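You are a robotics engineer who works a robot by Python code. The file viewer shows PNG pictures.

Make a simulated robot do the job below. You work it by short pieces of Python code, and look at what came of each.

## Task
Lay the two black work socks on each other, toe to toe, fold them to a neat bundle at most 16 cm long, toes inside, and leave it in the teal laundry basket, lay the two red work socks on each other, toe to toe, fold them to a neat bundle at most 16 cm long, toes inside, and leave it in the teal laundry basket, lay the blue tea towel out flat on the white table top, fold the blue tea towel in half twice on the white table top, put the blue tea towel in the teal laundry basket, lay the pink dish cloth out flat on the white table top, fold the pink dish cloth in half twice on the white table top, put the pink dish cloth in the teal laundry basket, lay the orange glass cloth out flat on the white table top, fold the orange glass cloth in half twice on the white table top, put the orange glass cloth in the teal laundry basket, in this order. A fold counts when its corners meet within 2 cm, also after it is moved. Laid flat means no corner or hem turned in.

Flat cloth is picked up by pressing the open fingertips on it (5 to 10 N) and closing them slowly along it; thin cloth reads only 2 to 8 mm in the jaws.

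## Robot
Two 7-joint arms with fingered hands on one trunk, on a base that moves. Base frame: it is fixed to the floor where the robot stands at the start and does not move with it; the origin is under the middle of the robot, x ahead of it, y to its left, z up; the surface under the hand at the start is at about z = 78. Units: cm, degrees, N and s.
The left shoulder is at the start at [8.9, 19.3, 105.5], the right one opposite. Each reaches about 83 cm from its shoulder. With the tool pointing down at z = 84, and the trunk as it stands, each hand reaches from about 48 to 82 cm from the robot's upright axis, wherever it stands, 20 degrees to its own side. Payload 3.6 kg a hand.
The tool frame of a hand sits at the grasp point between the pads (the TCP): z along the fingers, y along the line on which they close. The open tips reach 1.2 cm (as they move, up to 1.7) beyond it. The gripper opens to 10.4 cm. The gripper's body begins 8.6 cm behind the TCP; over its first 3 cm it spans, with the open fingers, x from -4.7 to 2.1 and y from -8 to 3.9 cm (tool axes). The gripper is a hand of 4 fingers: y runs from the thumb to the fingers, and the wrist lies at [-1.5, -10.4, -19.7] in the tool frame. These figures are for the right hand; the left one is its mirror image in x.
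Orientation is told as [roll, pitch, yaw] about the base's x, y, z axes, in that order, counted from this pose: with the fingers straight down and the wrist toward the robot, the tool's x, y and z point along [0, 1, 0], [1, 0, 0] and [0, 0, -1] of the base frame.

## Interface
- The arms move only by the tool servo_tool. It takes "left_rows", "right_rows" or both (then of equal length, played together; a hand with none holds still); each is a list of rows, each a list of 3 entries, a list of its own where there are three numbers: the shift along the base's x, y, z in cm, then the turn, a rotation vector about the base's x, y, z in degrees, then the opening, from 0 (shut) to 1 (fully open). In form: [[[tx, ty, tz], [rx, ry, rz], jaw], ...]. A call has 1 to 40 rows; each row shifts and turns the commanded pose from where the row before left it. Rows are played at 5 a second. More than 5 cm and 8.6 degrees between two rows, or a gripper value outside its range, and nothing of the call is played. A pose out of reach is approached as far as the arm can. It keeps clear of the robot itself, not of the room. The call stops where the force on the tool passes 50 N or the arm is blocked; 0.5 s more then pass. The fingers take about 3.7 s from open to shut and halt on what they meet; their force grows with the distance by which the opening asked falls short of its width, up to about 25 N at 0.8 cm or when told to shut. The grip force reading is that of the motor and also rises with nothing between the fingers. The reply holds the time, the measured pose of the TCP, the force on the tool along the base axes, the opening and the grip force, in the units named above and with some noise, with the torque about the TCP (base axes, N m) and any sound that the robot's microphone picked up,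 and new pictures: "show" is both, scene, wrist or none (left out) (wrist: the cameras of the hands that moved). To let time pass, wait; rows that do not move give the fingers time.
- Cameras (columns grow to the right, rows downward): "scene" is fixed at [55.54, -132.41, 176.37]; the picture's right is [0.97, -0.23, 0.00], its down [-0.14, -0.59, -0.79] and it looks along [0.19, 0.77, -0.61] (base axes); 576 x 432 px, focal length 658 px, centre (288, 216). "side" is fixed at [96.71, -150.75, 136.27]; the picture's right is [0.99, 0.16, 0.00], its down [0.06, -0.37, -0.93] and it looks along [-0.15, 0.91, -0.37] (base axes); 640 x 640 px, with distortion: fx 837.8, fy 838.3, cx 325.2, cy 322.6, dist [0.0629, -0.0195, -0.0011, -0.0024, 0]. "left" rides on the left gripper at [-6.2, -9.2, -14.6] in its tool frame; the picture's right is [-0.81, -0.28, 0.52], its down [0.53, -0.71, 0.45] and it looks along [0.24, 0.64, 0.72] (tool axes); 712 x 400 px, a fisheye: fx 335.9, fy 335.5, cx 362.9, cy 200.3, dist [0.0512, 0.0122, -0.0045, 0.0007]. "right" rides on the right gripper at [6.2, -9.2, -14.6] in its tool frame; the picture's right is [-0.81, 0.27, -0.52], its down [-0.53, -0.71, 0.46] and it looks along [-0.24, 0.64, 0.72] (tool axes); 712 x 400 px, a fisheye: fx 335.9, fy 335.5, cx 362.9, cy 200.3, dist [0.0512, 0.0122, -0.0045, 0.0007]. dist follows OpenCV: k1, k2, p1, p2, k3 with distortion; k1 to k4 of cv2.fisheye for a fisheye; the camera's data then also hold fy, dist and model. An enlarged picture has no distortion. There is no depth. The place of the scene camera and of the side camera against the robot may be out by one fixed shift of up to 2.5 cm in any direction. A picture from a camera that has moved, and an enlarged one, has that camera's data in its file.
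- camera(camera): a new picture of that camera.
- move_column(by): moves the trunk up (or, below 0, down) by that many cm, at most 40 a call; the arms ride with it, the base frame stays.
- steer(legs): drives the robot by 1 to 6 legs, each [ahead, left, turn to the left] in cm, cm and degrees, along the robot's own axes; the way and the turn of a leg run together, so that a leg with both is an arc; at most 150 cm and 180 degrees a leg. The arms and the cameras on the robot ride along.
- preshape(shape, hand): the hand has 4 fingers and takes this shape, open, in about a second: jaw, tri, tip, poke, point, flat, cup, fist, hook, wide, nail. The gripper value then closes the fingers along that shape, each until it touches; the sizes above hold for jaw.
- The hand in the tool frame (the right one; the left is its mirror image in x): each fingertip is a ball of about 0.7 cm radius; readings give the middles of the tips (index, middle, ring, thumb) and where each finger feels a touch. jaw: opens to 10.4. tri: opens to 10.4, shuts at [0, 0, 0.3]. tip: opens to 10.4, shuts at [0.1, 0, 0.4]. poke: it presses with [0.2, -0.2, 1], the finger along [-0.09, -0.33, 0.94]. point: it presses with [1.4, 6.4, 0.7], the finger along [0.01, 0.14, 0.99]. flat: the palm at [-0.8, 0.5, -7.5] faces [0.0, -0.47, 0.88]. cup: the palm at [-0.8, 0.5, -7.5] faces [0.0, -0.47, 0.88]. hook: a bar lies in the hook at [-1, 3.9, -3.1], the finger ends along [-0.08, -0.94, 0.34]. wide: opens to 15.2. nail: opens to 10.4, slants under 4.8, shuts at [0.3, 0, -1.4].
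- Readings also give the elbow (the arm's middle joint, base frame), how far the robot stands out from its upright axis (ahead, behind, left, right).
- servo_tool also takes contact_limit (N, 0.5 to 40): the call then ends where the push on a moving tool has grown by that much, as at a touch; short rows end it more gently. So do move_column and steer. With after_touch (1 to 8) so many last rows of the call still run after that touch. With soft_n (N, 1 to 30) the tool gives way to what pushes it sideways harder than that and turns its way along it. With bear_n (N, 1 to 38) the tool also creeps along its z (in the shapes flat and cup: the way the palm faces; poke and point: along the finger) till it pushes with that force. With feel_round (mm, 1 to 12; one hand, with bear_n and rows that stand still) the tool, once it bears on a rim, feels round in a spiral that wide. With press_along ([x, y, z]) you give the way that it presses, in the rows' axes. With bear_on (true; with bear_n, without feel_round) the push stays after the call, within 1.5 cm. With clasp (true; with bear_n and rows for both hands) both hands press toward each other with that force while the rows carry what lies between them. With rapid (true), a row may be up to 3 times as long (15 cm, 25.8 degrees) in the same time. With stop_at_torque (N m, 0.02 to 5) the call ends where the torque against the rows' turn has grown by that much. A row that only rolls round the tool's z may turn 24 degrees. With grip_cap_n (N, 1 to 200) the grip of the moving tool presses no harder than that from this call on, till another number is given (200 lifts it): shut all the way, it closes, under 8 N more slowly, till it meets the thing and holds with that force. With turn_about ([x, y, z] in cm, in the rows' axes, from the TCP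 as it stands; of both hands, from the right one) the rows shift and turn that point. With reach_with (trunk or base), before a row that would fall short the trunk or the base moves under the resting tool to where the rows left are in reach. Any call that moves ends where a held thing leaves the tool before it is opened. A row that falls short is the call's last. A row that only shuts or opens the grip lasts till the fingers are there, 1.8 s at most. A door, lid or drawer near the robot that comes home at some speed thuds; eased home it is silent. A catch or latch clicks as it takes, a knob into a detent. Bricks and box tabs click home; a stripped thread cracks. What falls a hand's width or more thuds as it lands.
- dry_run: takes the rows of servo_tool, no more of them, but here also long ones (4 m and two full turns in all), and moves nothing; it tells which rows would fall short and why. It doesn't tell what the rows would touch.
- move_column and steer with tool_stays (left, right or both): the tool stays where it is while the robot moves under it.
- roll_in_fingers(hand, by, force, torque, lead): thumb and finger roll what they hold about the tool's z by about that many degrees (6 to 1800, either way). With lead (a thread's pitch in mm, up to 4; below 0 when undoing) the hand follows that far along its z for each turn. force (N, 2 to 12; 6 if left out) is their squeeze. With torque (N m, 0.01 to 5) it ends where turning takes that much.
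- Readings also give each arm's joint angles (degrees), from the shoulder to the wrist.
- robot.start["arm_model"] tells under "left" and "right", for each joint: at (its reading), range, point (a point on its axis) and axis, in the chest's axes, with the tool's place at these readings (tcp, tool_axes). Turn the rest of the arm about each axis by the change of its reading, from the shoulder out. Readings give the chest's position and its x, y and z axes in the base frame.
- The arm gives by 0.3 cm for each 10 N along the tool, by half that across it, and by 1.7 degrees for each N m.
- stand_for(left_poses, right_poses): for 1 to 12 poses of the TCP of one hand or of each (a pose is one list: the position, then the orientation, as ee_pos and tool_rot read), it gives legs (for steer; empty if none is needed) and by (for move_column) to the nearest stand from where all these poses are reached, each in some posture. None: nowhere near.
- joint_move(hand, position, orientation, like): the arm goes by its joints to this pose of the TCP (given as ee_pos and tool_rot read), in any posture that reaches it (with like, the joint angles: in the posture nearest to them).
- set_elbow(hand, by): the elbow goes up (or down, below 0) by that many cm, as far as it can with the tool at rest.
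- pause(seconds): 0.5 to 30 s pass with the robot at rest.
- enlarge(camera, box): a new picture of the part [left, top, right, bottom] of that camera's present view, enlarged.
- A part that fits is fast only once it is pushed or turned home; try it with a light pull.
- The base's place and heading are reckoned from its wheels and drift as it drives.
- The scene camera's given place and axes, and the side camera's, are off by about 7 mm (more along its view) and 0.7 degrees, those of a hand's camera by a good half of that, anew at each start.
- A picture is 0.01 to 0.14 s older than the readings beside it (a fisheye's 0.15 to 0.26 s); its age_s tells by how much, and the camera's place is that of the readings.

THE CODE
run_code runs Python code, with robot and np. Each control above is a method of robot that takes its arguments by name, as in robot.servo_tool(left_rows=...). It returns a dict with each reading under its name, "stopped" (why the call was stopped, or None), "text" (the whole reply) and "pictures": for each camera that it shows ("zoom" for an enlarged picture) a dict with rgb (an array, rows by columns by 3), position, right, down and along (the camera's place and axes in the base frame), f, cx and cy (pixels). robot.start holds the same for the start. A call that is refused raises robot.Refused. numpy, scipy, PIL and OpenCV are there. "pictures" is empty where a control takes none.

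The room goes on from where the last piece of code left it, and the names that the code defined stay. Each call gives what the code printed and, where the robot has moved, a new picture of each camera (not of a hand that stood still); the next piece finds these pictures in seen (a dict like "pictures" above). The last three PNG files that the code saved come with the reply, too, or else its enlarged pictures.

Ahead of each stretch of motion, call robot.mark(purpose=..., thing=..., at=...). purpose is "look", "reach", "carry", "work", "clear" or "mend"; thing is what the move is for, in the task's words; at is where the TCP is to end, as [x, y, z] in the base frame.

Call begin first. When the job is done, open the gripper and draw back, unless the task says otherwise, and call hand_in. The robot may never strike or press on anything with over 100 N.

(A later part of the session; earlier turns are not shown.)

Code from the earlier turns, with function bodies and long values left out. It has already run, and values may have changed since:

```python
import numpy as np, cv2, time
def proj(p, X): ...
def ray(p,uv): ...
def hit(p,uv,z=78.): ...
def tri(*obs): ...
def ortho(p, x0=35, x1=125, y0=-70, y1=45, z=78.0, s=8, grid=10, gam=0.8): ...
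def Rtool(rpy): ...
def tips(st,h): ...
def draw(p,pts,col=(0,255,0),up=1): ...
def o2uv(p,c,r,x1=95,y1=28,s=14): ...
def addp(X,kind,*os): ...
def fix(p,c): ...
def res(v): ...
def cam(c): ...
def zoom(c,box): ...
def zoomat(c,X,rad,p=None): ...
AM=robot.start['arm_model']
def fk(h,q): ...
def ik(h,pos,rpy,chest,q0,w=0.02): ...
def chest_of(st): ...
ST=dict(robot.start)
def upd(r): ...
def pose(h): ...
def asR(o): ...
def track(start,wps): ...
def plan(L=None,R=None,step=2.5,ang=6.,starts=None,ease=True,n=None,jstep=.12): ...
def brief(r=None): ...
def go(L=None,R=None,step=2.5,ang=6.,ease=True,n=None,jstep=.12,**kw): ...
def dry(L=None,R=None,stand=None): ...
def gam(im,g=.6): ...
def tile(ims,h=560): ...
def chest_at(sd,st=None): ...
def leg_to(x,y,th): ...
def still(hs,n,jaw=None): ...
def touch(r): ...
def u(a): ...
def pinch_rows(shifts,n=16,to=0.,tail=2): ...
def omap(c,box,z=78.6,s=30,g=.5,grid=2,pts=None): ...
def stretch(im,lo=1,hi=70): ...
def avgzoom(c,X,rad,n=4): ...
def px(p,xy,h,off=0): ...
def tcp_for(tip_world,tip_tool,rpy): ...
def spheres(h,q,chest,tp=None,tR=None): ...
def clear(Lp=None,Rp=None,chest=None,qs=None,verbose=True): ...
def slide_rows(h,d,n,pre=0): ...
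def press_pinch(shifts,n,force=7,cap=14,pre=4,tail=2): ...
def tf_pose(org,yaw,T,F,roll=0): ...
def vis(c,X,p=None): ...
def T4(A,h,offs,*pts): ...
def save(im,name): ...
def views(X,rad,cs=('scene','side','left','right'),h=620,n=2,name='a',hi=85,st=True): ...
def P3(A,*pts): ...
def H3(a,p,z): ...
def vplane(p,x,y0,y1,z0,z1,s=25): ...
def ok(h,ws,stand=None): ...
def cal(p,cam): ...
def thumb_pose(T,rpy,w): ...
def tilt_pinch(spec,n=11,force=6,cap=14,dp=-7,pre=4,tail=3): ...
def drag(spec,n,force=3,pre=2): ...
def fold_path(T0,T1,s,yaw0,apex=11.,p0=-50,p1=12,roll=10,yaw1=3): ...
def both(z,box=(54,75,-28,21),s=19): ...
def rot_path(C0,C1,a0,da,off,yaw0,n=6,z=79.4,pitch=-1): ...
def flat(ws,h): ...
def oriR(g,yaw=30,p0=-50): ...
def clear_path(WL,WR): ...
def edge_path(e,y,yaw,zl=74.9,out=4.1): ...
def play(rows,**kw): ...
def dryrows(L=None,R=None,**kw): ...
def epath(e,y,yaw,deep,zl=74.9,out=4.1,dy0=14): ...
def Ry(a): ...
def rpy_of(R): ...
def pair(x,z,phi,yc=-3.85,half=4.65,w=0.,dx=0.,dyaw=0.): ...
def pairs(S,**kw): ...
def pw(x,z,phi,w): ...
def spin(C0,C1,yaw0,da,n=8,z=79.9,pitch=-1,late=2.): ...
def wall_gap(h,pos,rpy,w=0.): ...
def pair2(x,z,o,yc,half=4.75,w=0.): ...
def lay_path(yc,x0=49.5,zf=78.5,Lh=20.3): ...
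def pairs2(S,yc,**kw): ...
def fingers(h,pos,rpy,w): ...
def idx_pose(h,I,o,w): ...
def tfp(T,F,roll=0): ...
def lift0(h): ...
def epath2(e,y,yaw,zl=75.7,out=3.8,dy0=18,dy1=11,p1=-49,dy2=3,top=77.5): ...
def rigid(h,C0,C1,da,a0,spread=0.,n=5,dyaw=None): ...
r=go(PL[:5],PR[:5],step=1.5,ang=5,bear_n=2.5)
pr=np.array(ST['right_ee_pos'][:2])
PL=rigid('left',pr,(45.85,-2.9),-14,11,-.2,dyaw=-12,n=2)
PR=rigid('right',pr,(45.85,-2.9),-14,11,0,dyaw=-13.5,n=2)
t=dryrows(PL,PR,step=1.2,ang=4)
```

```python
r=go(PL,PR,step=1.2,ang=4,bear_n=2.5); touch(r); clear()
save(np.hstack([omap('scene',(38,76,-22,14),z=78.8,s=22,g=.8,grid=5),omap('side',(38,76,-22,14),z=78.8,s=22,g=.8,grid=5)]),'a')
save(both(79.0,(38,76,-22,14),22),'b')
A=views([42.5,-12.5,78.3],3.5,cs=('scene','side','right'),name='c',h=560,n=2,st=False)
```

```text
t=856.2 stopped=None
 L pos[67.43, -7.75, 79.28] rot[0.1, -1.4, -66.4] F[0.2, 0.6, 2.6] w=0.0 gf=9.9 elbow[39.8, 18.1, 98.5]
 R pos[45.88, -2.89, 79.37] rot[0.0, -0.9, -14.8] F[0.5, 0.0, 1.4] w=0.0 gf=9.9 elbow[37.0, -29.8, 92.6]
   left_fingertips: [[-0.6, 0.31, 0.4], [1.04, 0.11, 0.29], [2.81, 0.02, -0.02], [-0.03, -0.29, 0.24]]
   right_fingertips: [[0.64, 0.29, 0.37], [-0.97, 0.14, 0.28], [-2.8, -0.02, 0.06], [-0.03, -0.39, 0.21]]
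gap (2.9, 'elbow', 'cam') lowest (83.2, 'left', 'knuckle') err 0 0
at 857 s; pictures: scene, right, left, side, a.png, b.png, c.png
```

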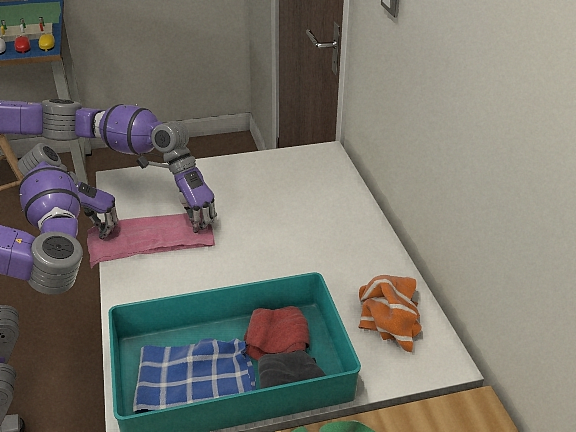

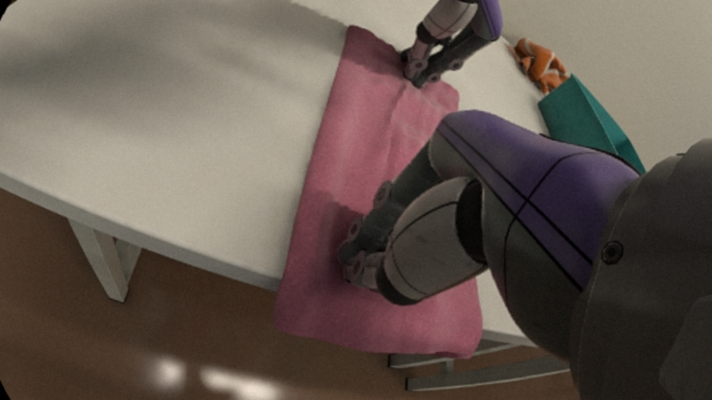

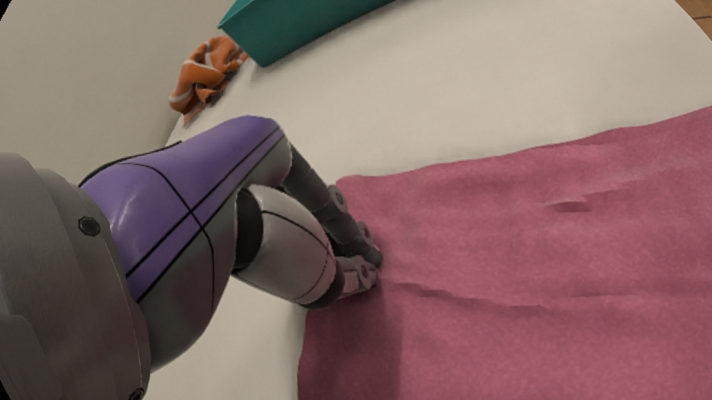

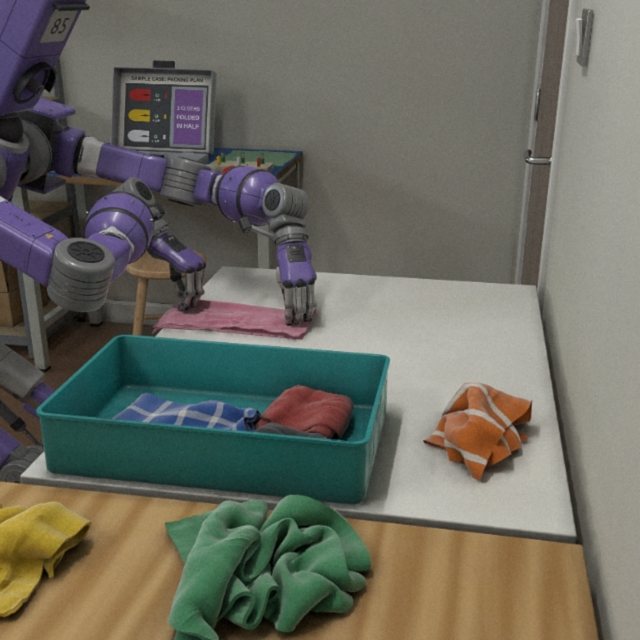

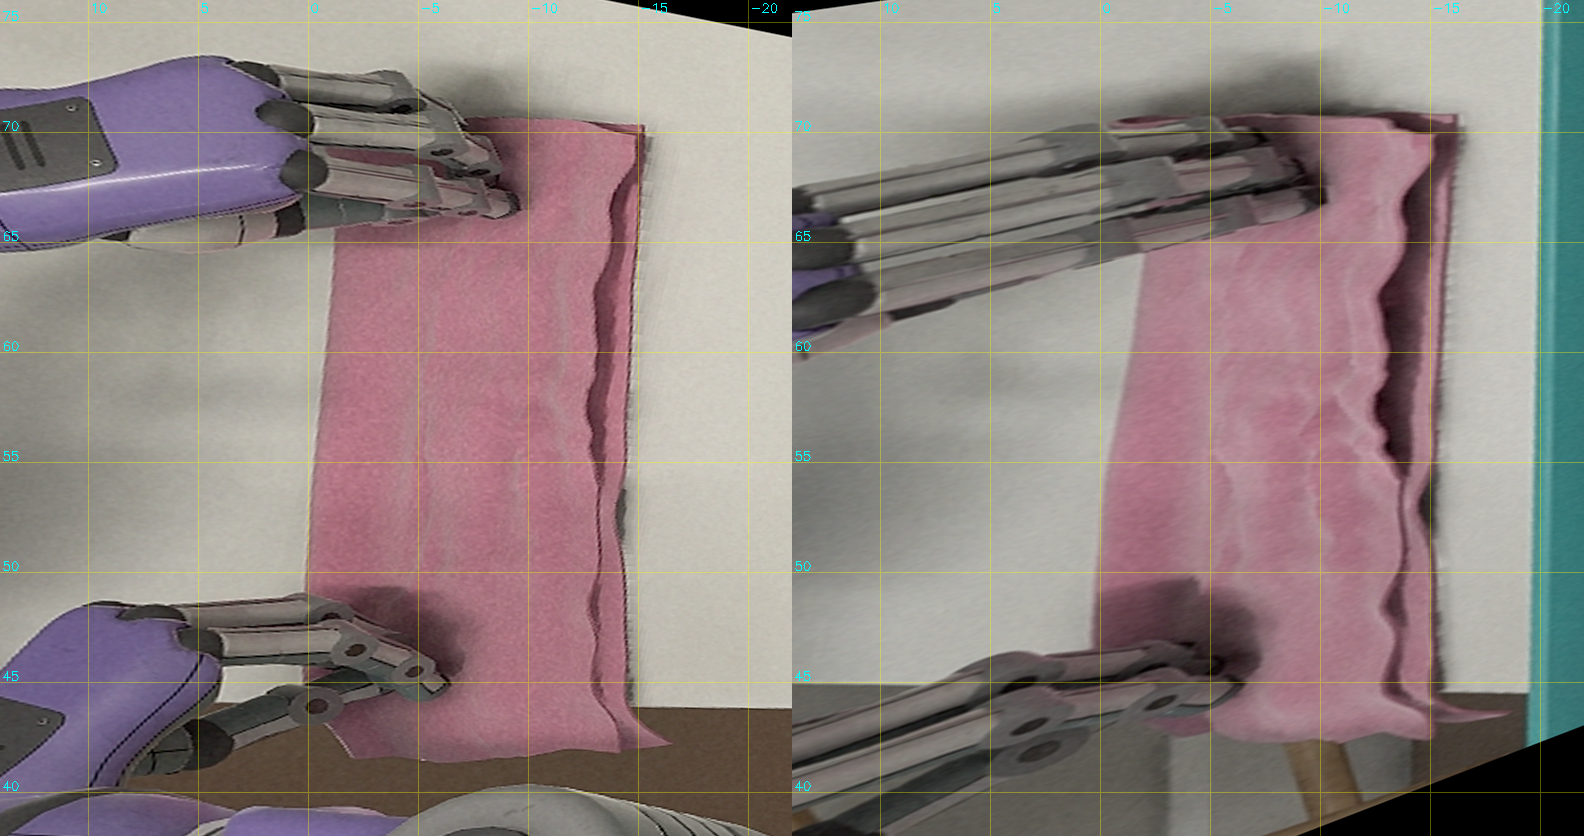

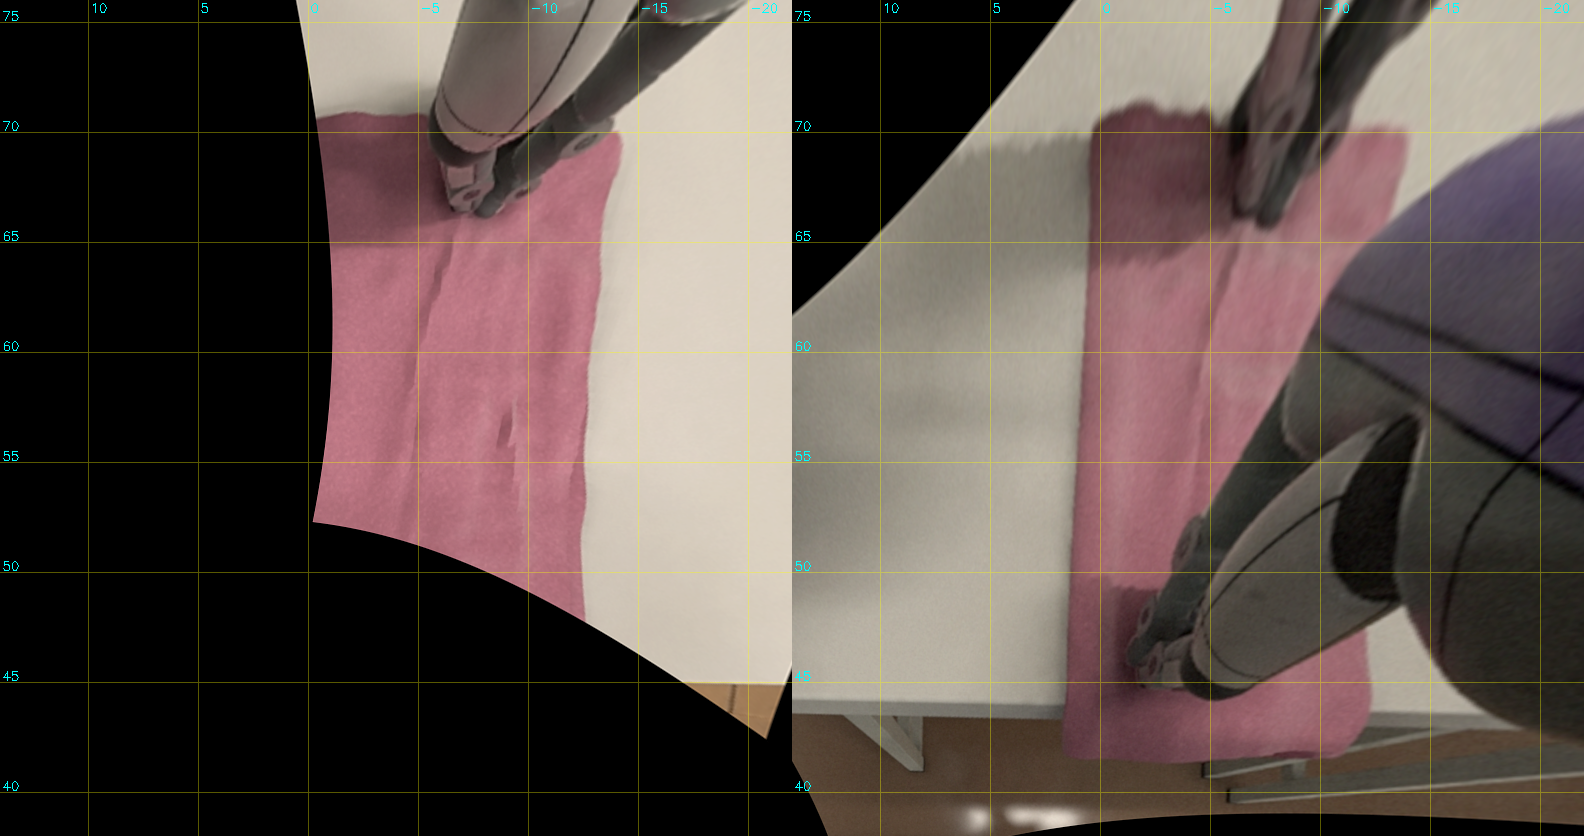

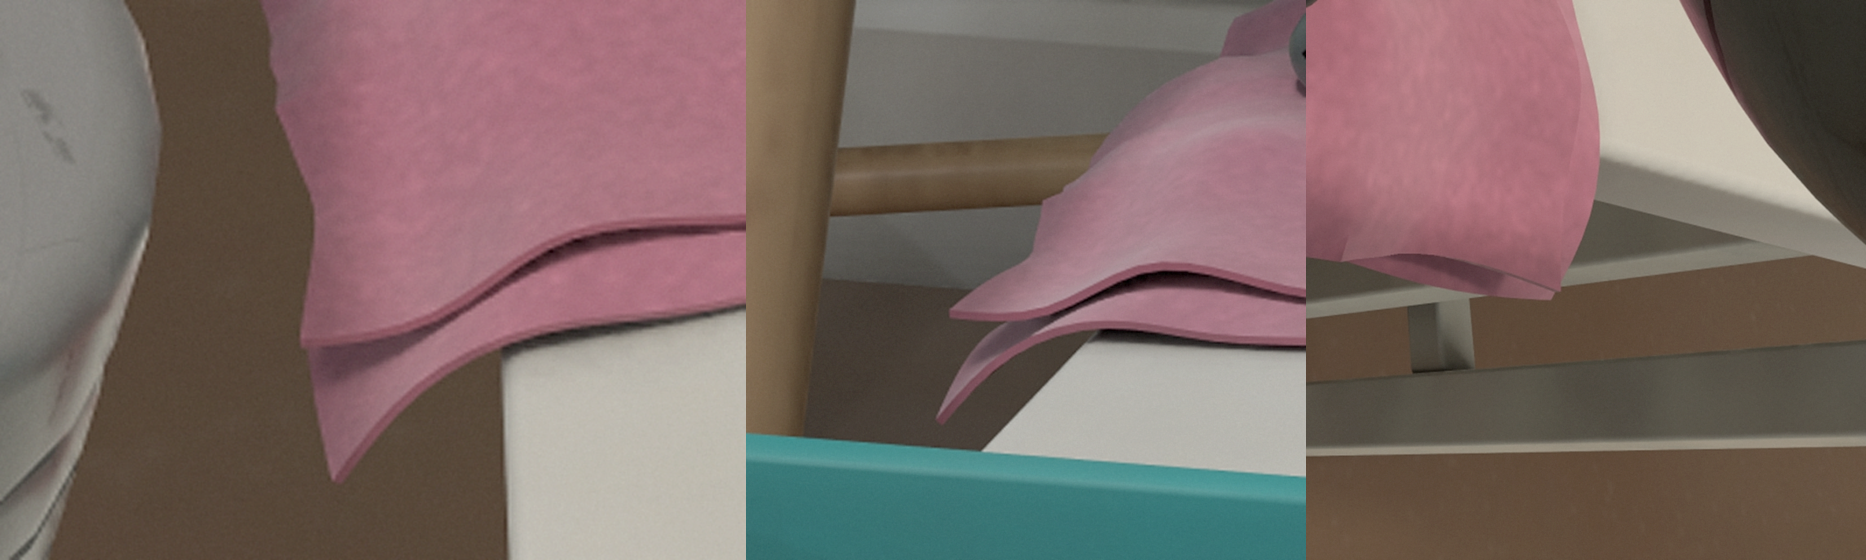

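```python
print(P3(A,(303,344),(951,313),(1559,290)), P3(A,(337,483),(939,422),(1551,298)))
def epath3(e,y,yaw,out=3.8,dy0=18,dy1=10,ztop=80.7):
    s=float(np.sign(yaw)); W=lambda z:(ztop-z)/np.sin(np.radians(52))-1.35
    S=[(-out,1.0,78.4,-41,4.8,dy0),(-out+.2,.5,75.4,-48,6.3,dy1),(-2.4,0,74.0,-52,W(74),3),(.2,0,73.95,-52,W(73.95),0),(.12,0,74.9,-52,W(74.9)+.2,0),(-.55,0,75.2,-52,W(75.2)+.3,0),(-.97,0,75.9,-52,W(75.9)+.6,0),(-1.0,0,77.3,-52,4.3,0)]
    return [thumb_pose((e+a,y-s*b,z),[0,p,yaw+s*dy],w) for a,b,z,p,w,dy in S]
yc=-6.05; half=4.7
pl=epath3(43.95,yc+half,-31); pr=epath3(43.8,yc-half,31)
WL=[((67.3,-7.3,82.5),[0,-1,-65],0),((60,-1,86),[0,-8,-58],.1),((48.5,1.2,85),[0,-26,-52],.3)]+pl
WR=[((45.9,-3.3,82.5),[0,-1,-11],0),((45.3,-9.5,85.5),[0,-8,18],.1),((43.5,-12,83.8),[0,-26,40],.3)]+pr
print(dryrows(WL[:4],WR[:4],step=2.5,ang=6.5)); print(dry(WL,WR).split('\n')[0]); clear_path(WL,WR)
```

```text
(array([ 41.7 , -12.64,  77.72]), [0.11, 0.24, 0.32]) (array([ 41.83, -13.73,  76.58]), [0.1, 0.23, 0.3])
N=16 right hand would fall short: row 8, 9, 10, 11, 12, 13, 14, 15, 16 (row 8: joint 4 at its end (1 is at the shoulder); short by 0.4 cm and 2.0 degrees; another posture of the arm reaches the last pose; with reach_with the robot looks for a place from which the rows are in reach)
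right hand would fall short: row 3, 4, 5, 6, 7, 8, 9, 10, 11 (row 3: joint 4 at its end (1 is at the shoulder); short by 3.0 cm and 24.0 degrees; another posture of the arm reaches the last pose; with reach_with the robot looks for a place from which the rows are in reach)
(4.6, 'elbow', 'cam') (8.3, 'knuckle', 'fingers') (5.3, 'fingers', 'fingers') (1.0, 'fingers', 'fingers') (2.0, 'fingers', 'fingers') (1.8, 'fingers', 'fingers') (2.0, 'fingers', 'fingers') (2.5, 'fingers', 'fingers') (2.5, 'fingers', 'fingers') (3.0, 'fingers', 'fingers') (3.0, 'fingers', 'fingers')
at 857 s; pictures: scene, side
```

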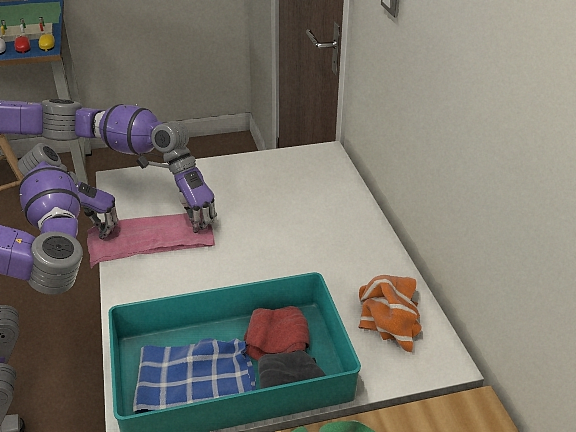

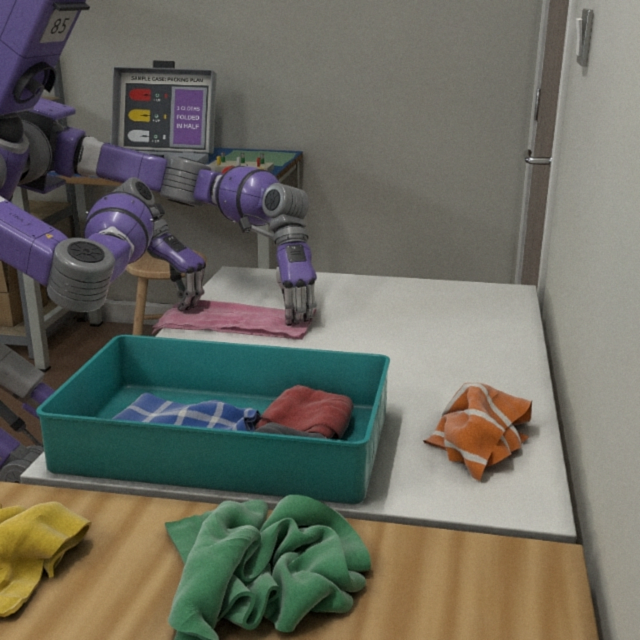

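```python
print(ST['left_joint angles'],ST['right_joint angles'],AM['right']['range'])
for mid in [[((46.5,-3.5,82.5),[0,-1,-11],0),((50,-11,86),[0,-4,18],.1),((47.5,-13,85),[0,-22,45],.3)],
            [((46.5,-3.5,82.5),[0,-1,-11],0),((53,-12,87),[0,-8,18],.1),((49,-13,85),[0,-28,40],.3)],
            [((46.5,-3.5,82.5),[0,0,-11],0),((48,-10,85),[0,4,25],.1),((46,-13,84),[0,-12,55],.3)]]:
    WR=mid+pr
    print(dryrows(None,WR[:4],step=2.5,ang=6.5)[:260]); print(dry(None,WR).split('\n')[0][:200])
```

```text
[110.3, 9.0, -71.0, 49.2, 88.7, -59.6, -34.4] [98.8, 18.5, -79.1, 122.9, 31.1, -116.4, 100.0] [[-66.0, 170.0], [-23.0, 147.0], [-147.0, 147.0], [2.0, 144.0], [-164.0, 164.0], [-115.0, 115.0], [-172.0, 172.0]]
N=16 every row is in reach
every row is in reach
N=16 every row is in reach
every row is in reach
N=19 every row is in reach
every row is in reach
at 857 s; pictures: scene, side
```

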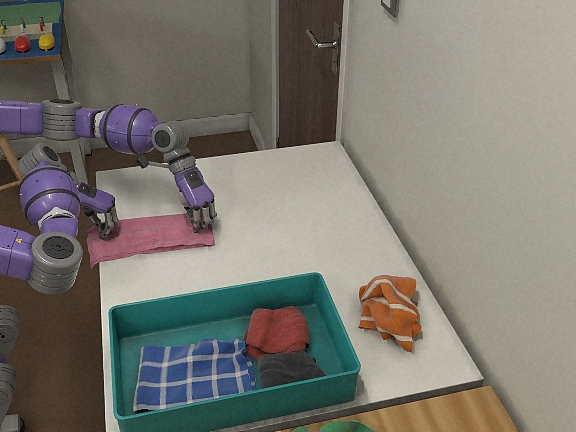

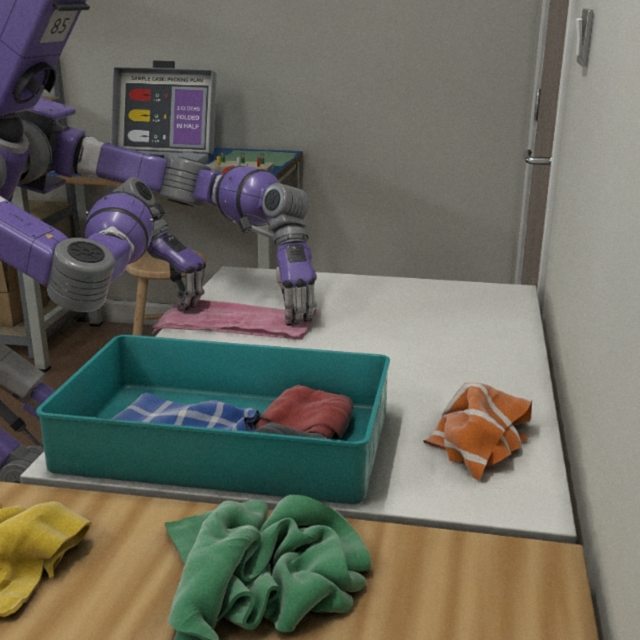

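```python
pl[0]=(pl[0][0]+[0,.8,0],)+pl[0][1:]; pr[0]=(pr[0][0]+[0,-.8,0],)+pr[0][1:]
WL=[((67.3,-7.3,82.5),[0,-1,-65],0),((61,0,86),[0,-8,-58],.1),((49.5,2.5,85),[0,-26,-52],.3)]+pl[:1]
WR=[((46.3,-3.4,82.5),[0,-1,-11],0),((50,-11,86),[0,-4,18],.1),((47.5,-13,85),[0,-22,45],.3)]+pr[:1]
t=dryrows(WL,WR,step=2.5,ang=6.); print(t); clear_path(WL,WR)
if 'every' in t:
    robot.mark(purpose='reach',thing='pink dish cloth',at=[44.3,-10,79.8])
    r=go(WL,WR,step=2.5,ang=6.)
    A=views([42.5,-12.5,77.8],3.8,cs=('scene','side','left'),name='a',h=560,n=2,st=False)
    B=views([42.5,0,77.8],3.8,cs=('scene','left','right'),name='b',h=560,n=2,st=False)
    save(np.hstack([omap('scene',(38,76,-22,14),z=78.8,s=22,g=.8,grid=5),omap('side',(38,76,-22,14),z=78.8,s=22,g=.8,grid=5)]),'c')
```

```text
N=17 every row is in reach
(4.6, 'elbow', 'cam') (6.1, 'fingers', 'fingers') (5.7, 'fingers', 'fingers') (2.7, 'fingers', 'fingers') 
t=860.7 stopped=None
 L pos[41.6, -1.17, 80.6] rot[0.2, -40.9, -49.1] F[0.1, -0.1, 0.0] w=4.63 gf=0.1 elbow[14.9, 40.7, 87.2]
 R pos[41.43, -10.93, 80.63] rot[-0.4, -41.1, 49.1] F[-1.4, -1.4, 0.6] w=4.61 gf=0.1 elbow[14.4, -51.8, 95.3]
at 861 s; pictures: scene, right, left, side, a.png, b.png, c.png
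```

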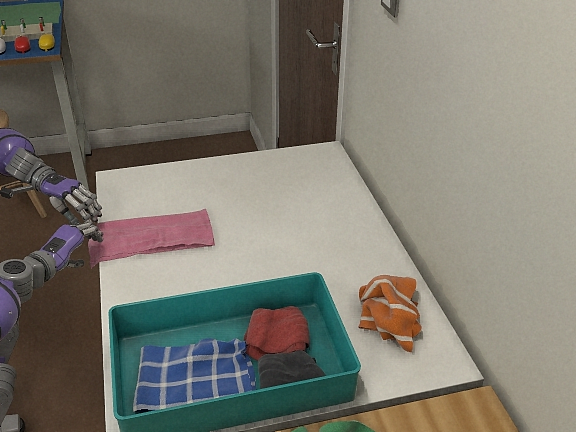

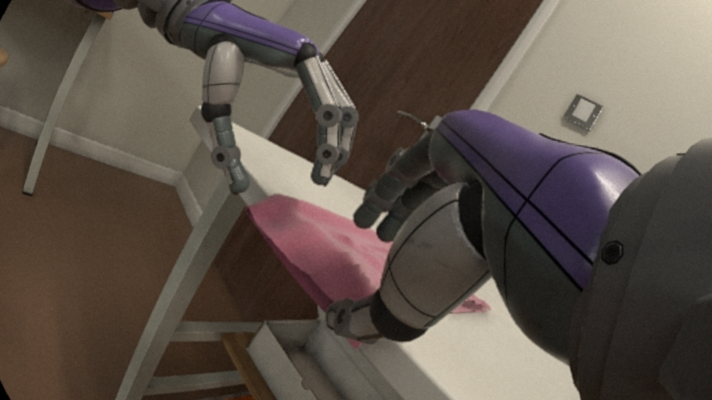

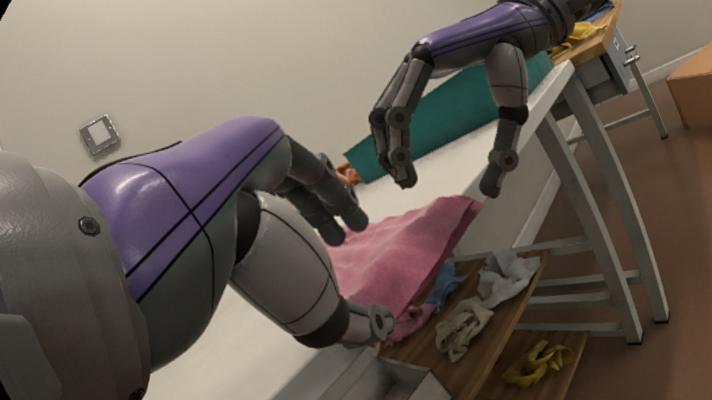

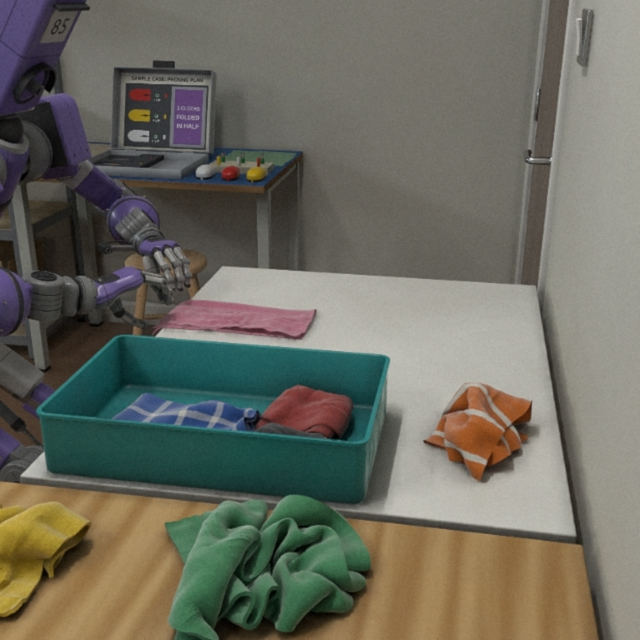

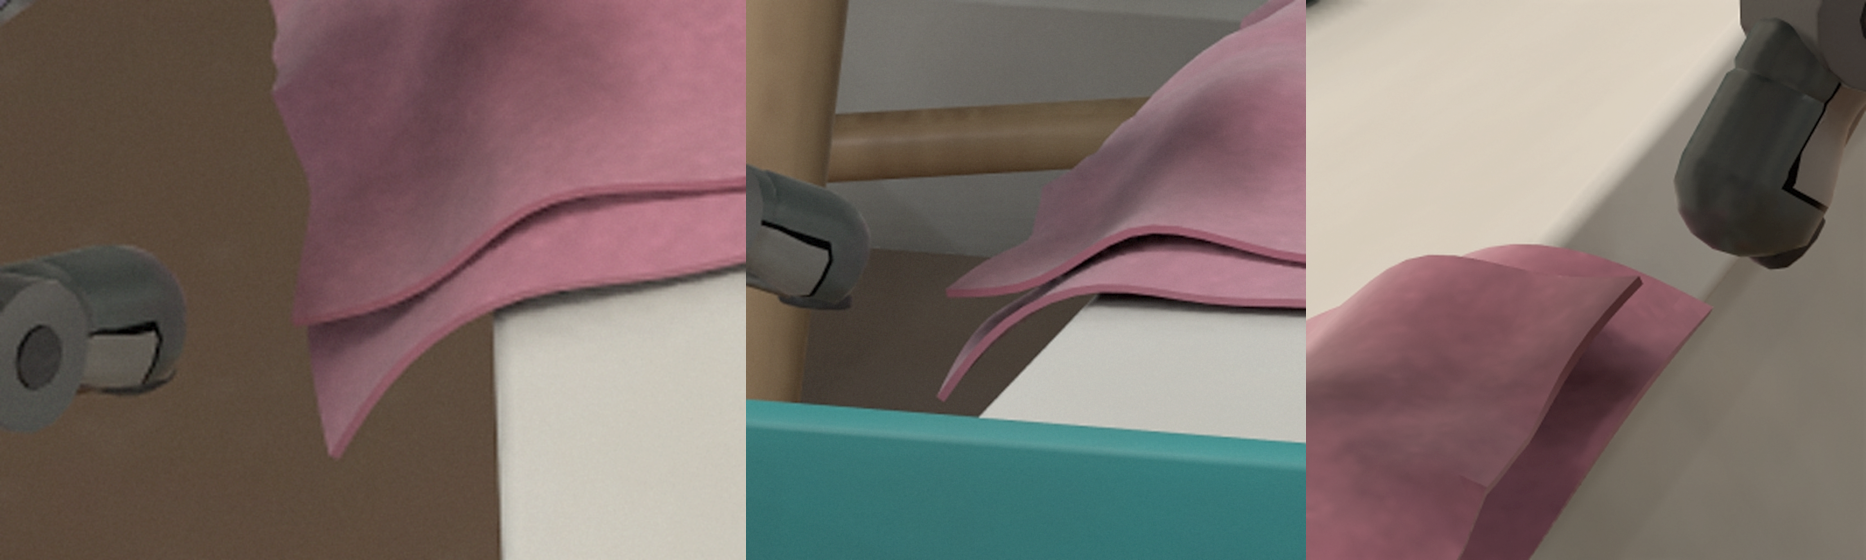

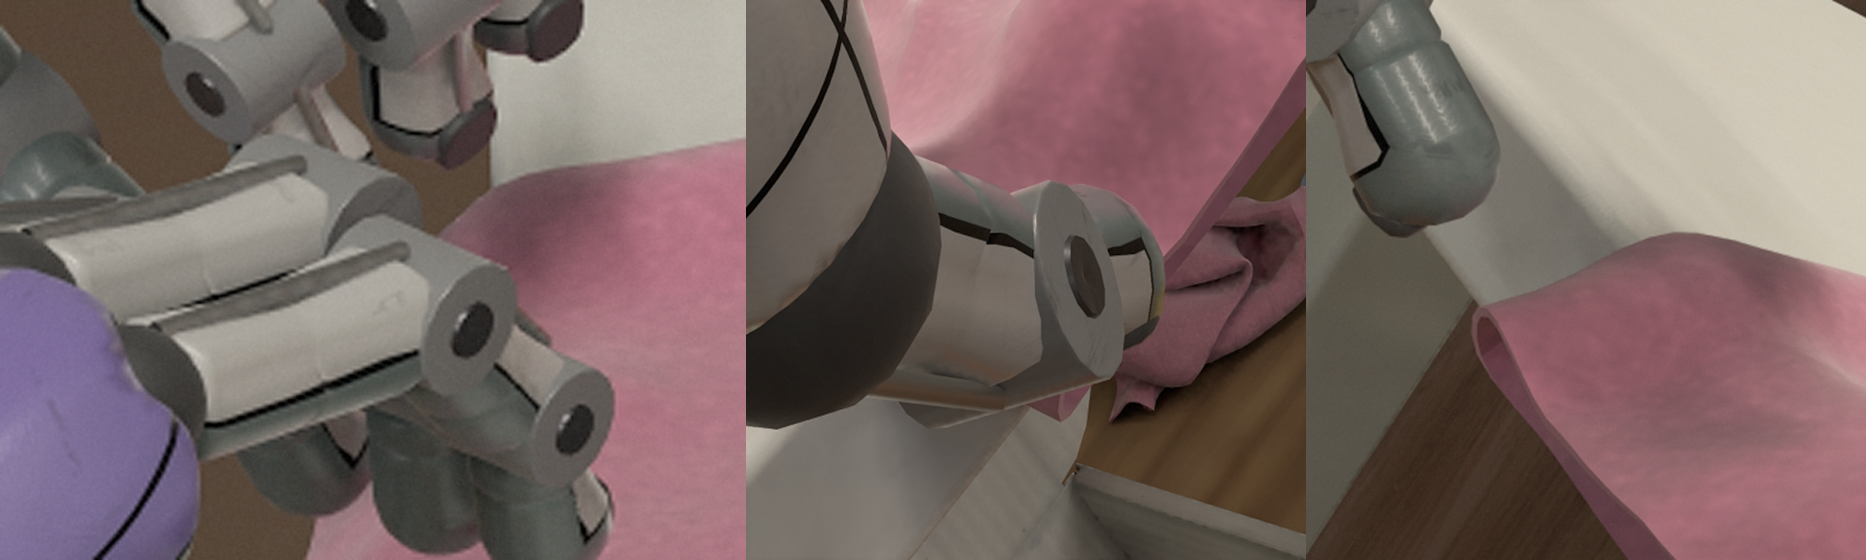

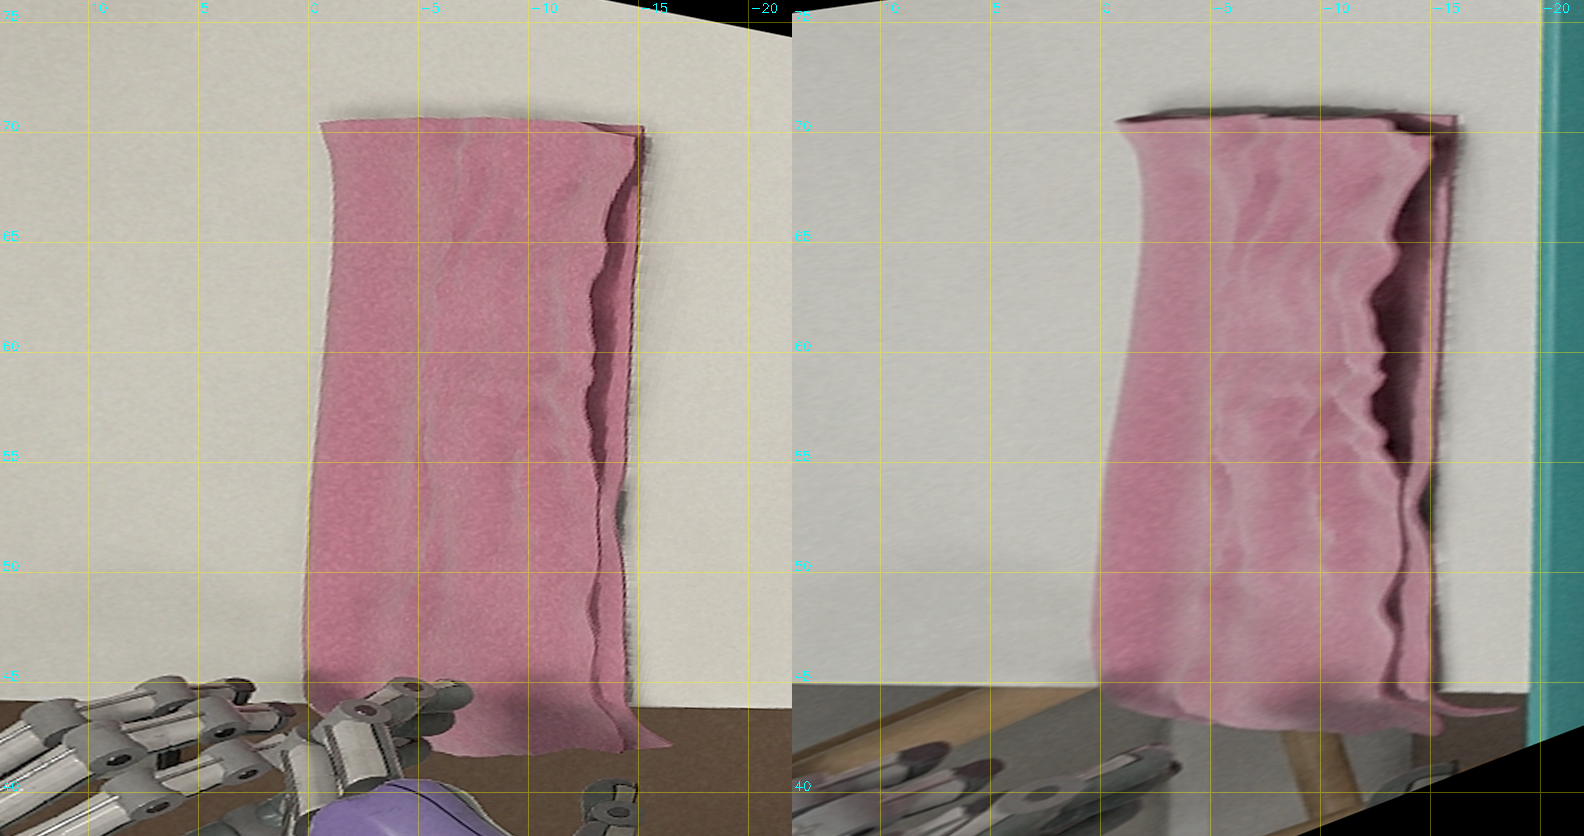

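```python
print(P3(A,(296,323),(948,292),(1640,278)), P3(A,(335,458),(942,398),(1711,311)))
print(P3(B,None,(1060,420),(1483,308)))
yc=-6.15; half=4.7
pl=epath3(43.95,yc+half,-31); pr=epath3(43.8,yc-half,31)
t=dryrows(pl[1:],pr[1:],step=1.3,ang=5); print(t); clear_path(pl[1:],pr[1:])
if 'every' in t:
    r=go(pl[1:],pr[1:],step=1.3,ang=5,contact_limit=8); touch(r)
    A=views([42.5,-11.5,78.2],3.8,cs=('scene','side','left'),name='a',h=560,n=2,st=False)
    B=views([42.7,-1,78.2],3.8,cs=('scene','left','right'),name='b',h=560,n=2,st=False)
```

```text
(array([ 41.57, -12.54,  77.51]), [0.1, 0.17, 0.18]) (array([ 41.78, -13.6 ,  76.39]), [0.11, 0.16, 0.18])
(array([42.09,  0.93, 76.42]), [0.15, 0.15])
N=11 every row is in reach
(1.7, 'fingers', 'fingers') (1.9, 'fingers', 'fingers') (2.4, 'fingers', 'fingers') (2.7, 'fingers', 'fingers') (2.8, 'fingers', 'fingers') (2.8, 'fingers', 'fingers') (3.3, 'fingers', 'fingers') 
t=865.2 stopped=None
 L pos[44.37, -2.26, 79.72] rot[-0.4, -51.9, -31.0] F[0.1, 0.0, -0.5] w=4.37 gf=0.1 elbow[6.3, 30.5, 77.9]
 R pos[44.08, -10.04, 79.72] rot[0.3, -51.9, 31.0] F[-2.9, -1.5, 2.1] w=4.46 gf=0.8 elbow[11.0, -47.3, 86.3]
   left_fingertips: [[-0.58, 2.83, 0.42], [1.16, 2.82, 0.25], [2.85, 2.79, -0.01], [0.03, -2.88, 0.27]]
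   right_fingertips: [[0.65, 2.7, 0.37], [-1.08, 3.06, 0.44], [-2.8, 2.82, 0.02], [-0.03, -3.0, 0.33]]
at 865 s; pictures: scene, right, left, side, a.png, b.png
```

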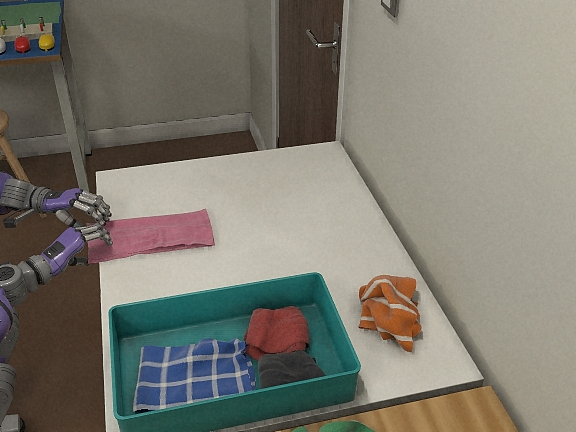

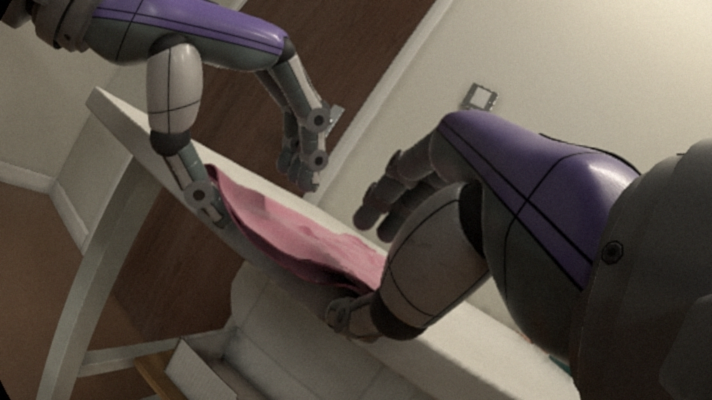

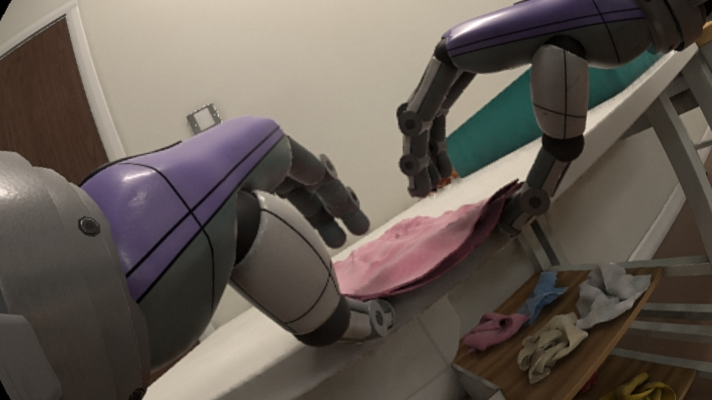

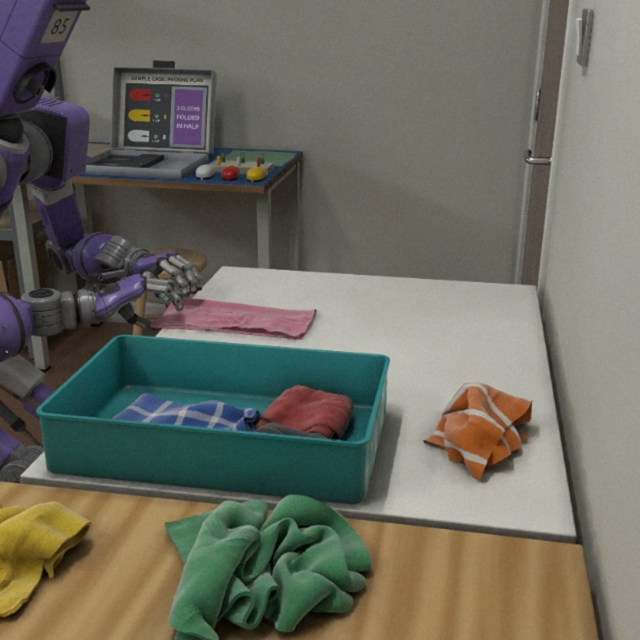

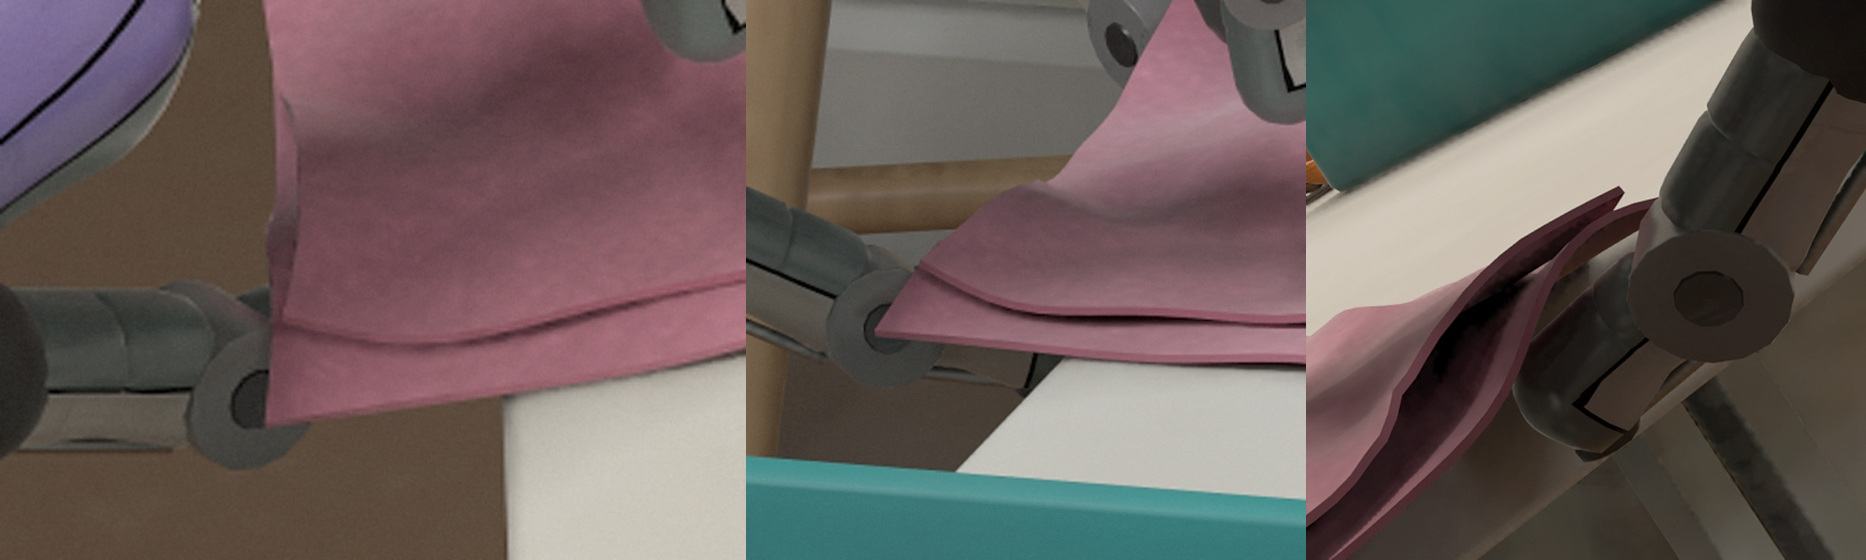

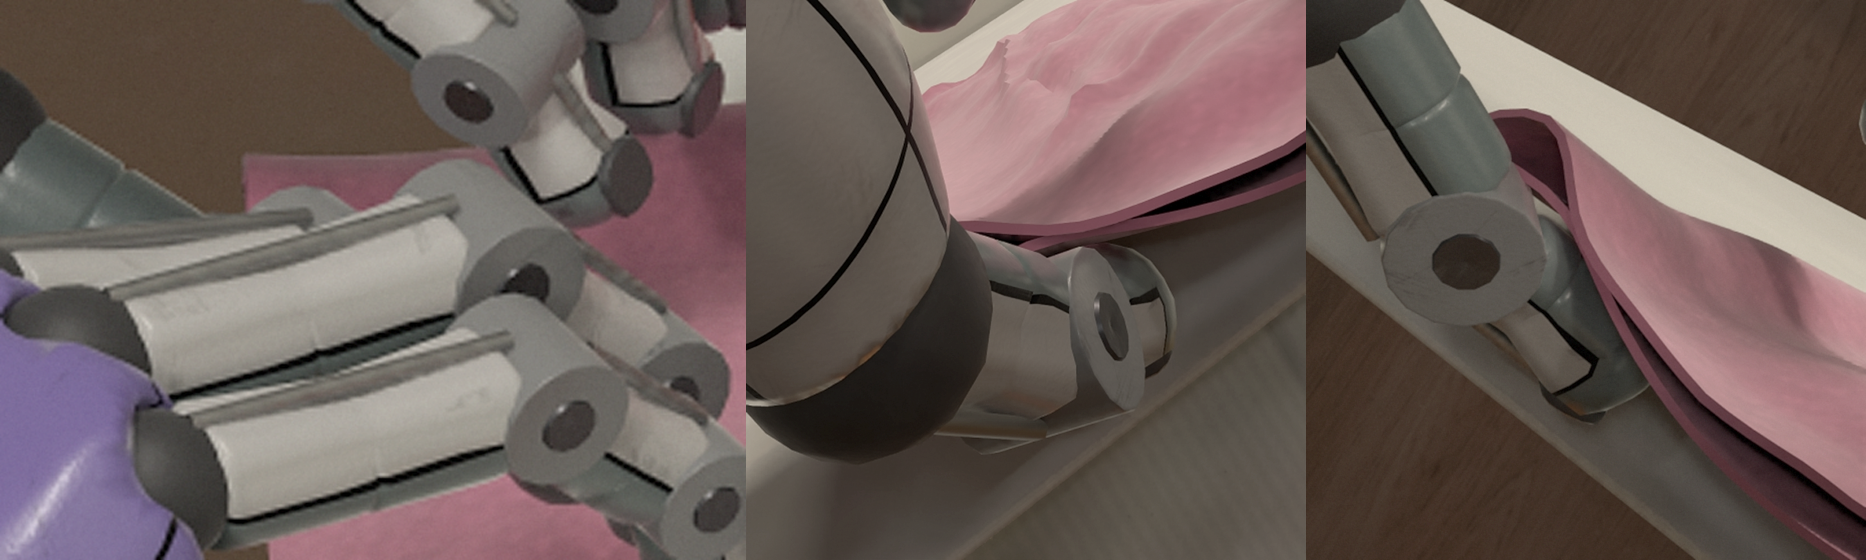

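```python
WL=[thumb_pose((42.95,yc+half,78.2),[0,-51,-31],2.2),thumb_pose((42.97,yc+half,78.6),[0,-50,-31],0)]
WR=[thumb_pose((42.82,yc-half,78.2),[0,-51,31],2.2),thumb_pose((42.84,yc-half,78.6),[0,-50,31],0)]
rows=plan(WL,WR,jstep=.05,ease=False)
for h in rows: rows[h]+= [[[0,0,0],[0,0,0],0.]]*3
r=play(rows,grip_cap_n=10); brief(); touch(r)
A=views([42.8,-11.5,79],3.8,cs=('scene','side','left'),name='a',h=560,n=2,st=False)
B=views([42.9,-1,79],3.8,cs=('left','right'),name='b',h=560,n=2,st=False)
S1=[(44.5,82,8),(47.5,89,22),(49,98,34),(48.5,107.3,40)]
S2=[(51,105.6,40),(55,102.5,39),(59.5,98,37),(63.5,92,34)]
S3=[(61,89,32),(56.5,84.5,29),(53,81.2,27)]
PL,PR=pairs(S1+S2+S3,yc=yc,half=half+.1); print(dry(PL,PR).split('\n')[0]); clear_path(PL,PR)
print([np.round(p[1],0) for p in PR])
```

```text
t=868.3 stopped=None
 L pos[43.19, -1.66, 79.4] rot[-0.4, -50.4, -30.5] F[0.2, -0.6, 0.0] w=0.0 gf=9.8 elbow[5.3, 31.1, 78.4]
 R pos[43.11, -10.71, 79.44] rot[-0.1, -50.2, 31.4] F[-2.4, -1.0, 3.3] w=0.0 gf=9.8 elbow[10.6, -48.1, 87.4]
   left_fingertips: [[-0.65, 0.39, 0.52], [1.04, 0.37, 0.44], [2.71, 0.02, 0.08], [-0.02, -1.06, 0.4]]
   right_fingertips: [[0.55, 0.33, 0.46], [-1.12, 0.23, 0.43], [-2.75, 0.06, 0.06], [0.03, -1.09, 0.36]]
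left hand would fall short: row 2, 3, 4, 5 (row 2: joint 4 at its end (1 is at the shoulder); short by 6.4 cm and 12.0 degrees; another posture of the arm reaches the last pose; with reach_with the robot looks for a place from which the rows are in reach)
(4.3, 'fingers', 'fingers') (4.2, 'fingers', 'fingers') (4.3, 'fingers', 'fingers') (5.0, 'fingers', 'fingers') (4.8, 'fingers', 'fingers') (4.3, 'fingers', 'fingers') (4.5, 'fingers', 'fingers') (4.4, 'fingers', 'fingers') (4.7, 'fingers', 'fingers') (4.1, 'fingers', 'fingers') (4.7, 'fingers', 'fingers') 
[array([  6., -43.,  27.]), array([ 13., -30.,  23.]), array([ 18., -19.,  21.]), array([ 20., -13.,  20.]), array([ 20., -13.,  20.]), array([ 20., -14.,  20.]), array([ 19., -16.,  20.]), array([ 18., -19.,  21.]), array([ 17., -21.,  21.]), array([ 16., -24.,  21.]), array([ 15., -26.,  22.])]
at 869 s; pictures: scene, right, left, side, a.png, b.png
```

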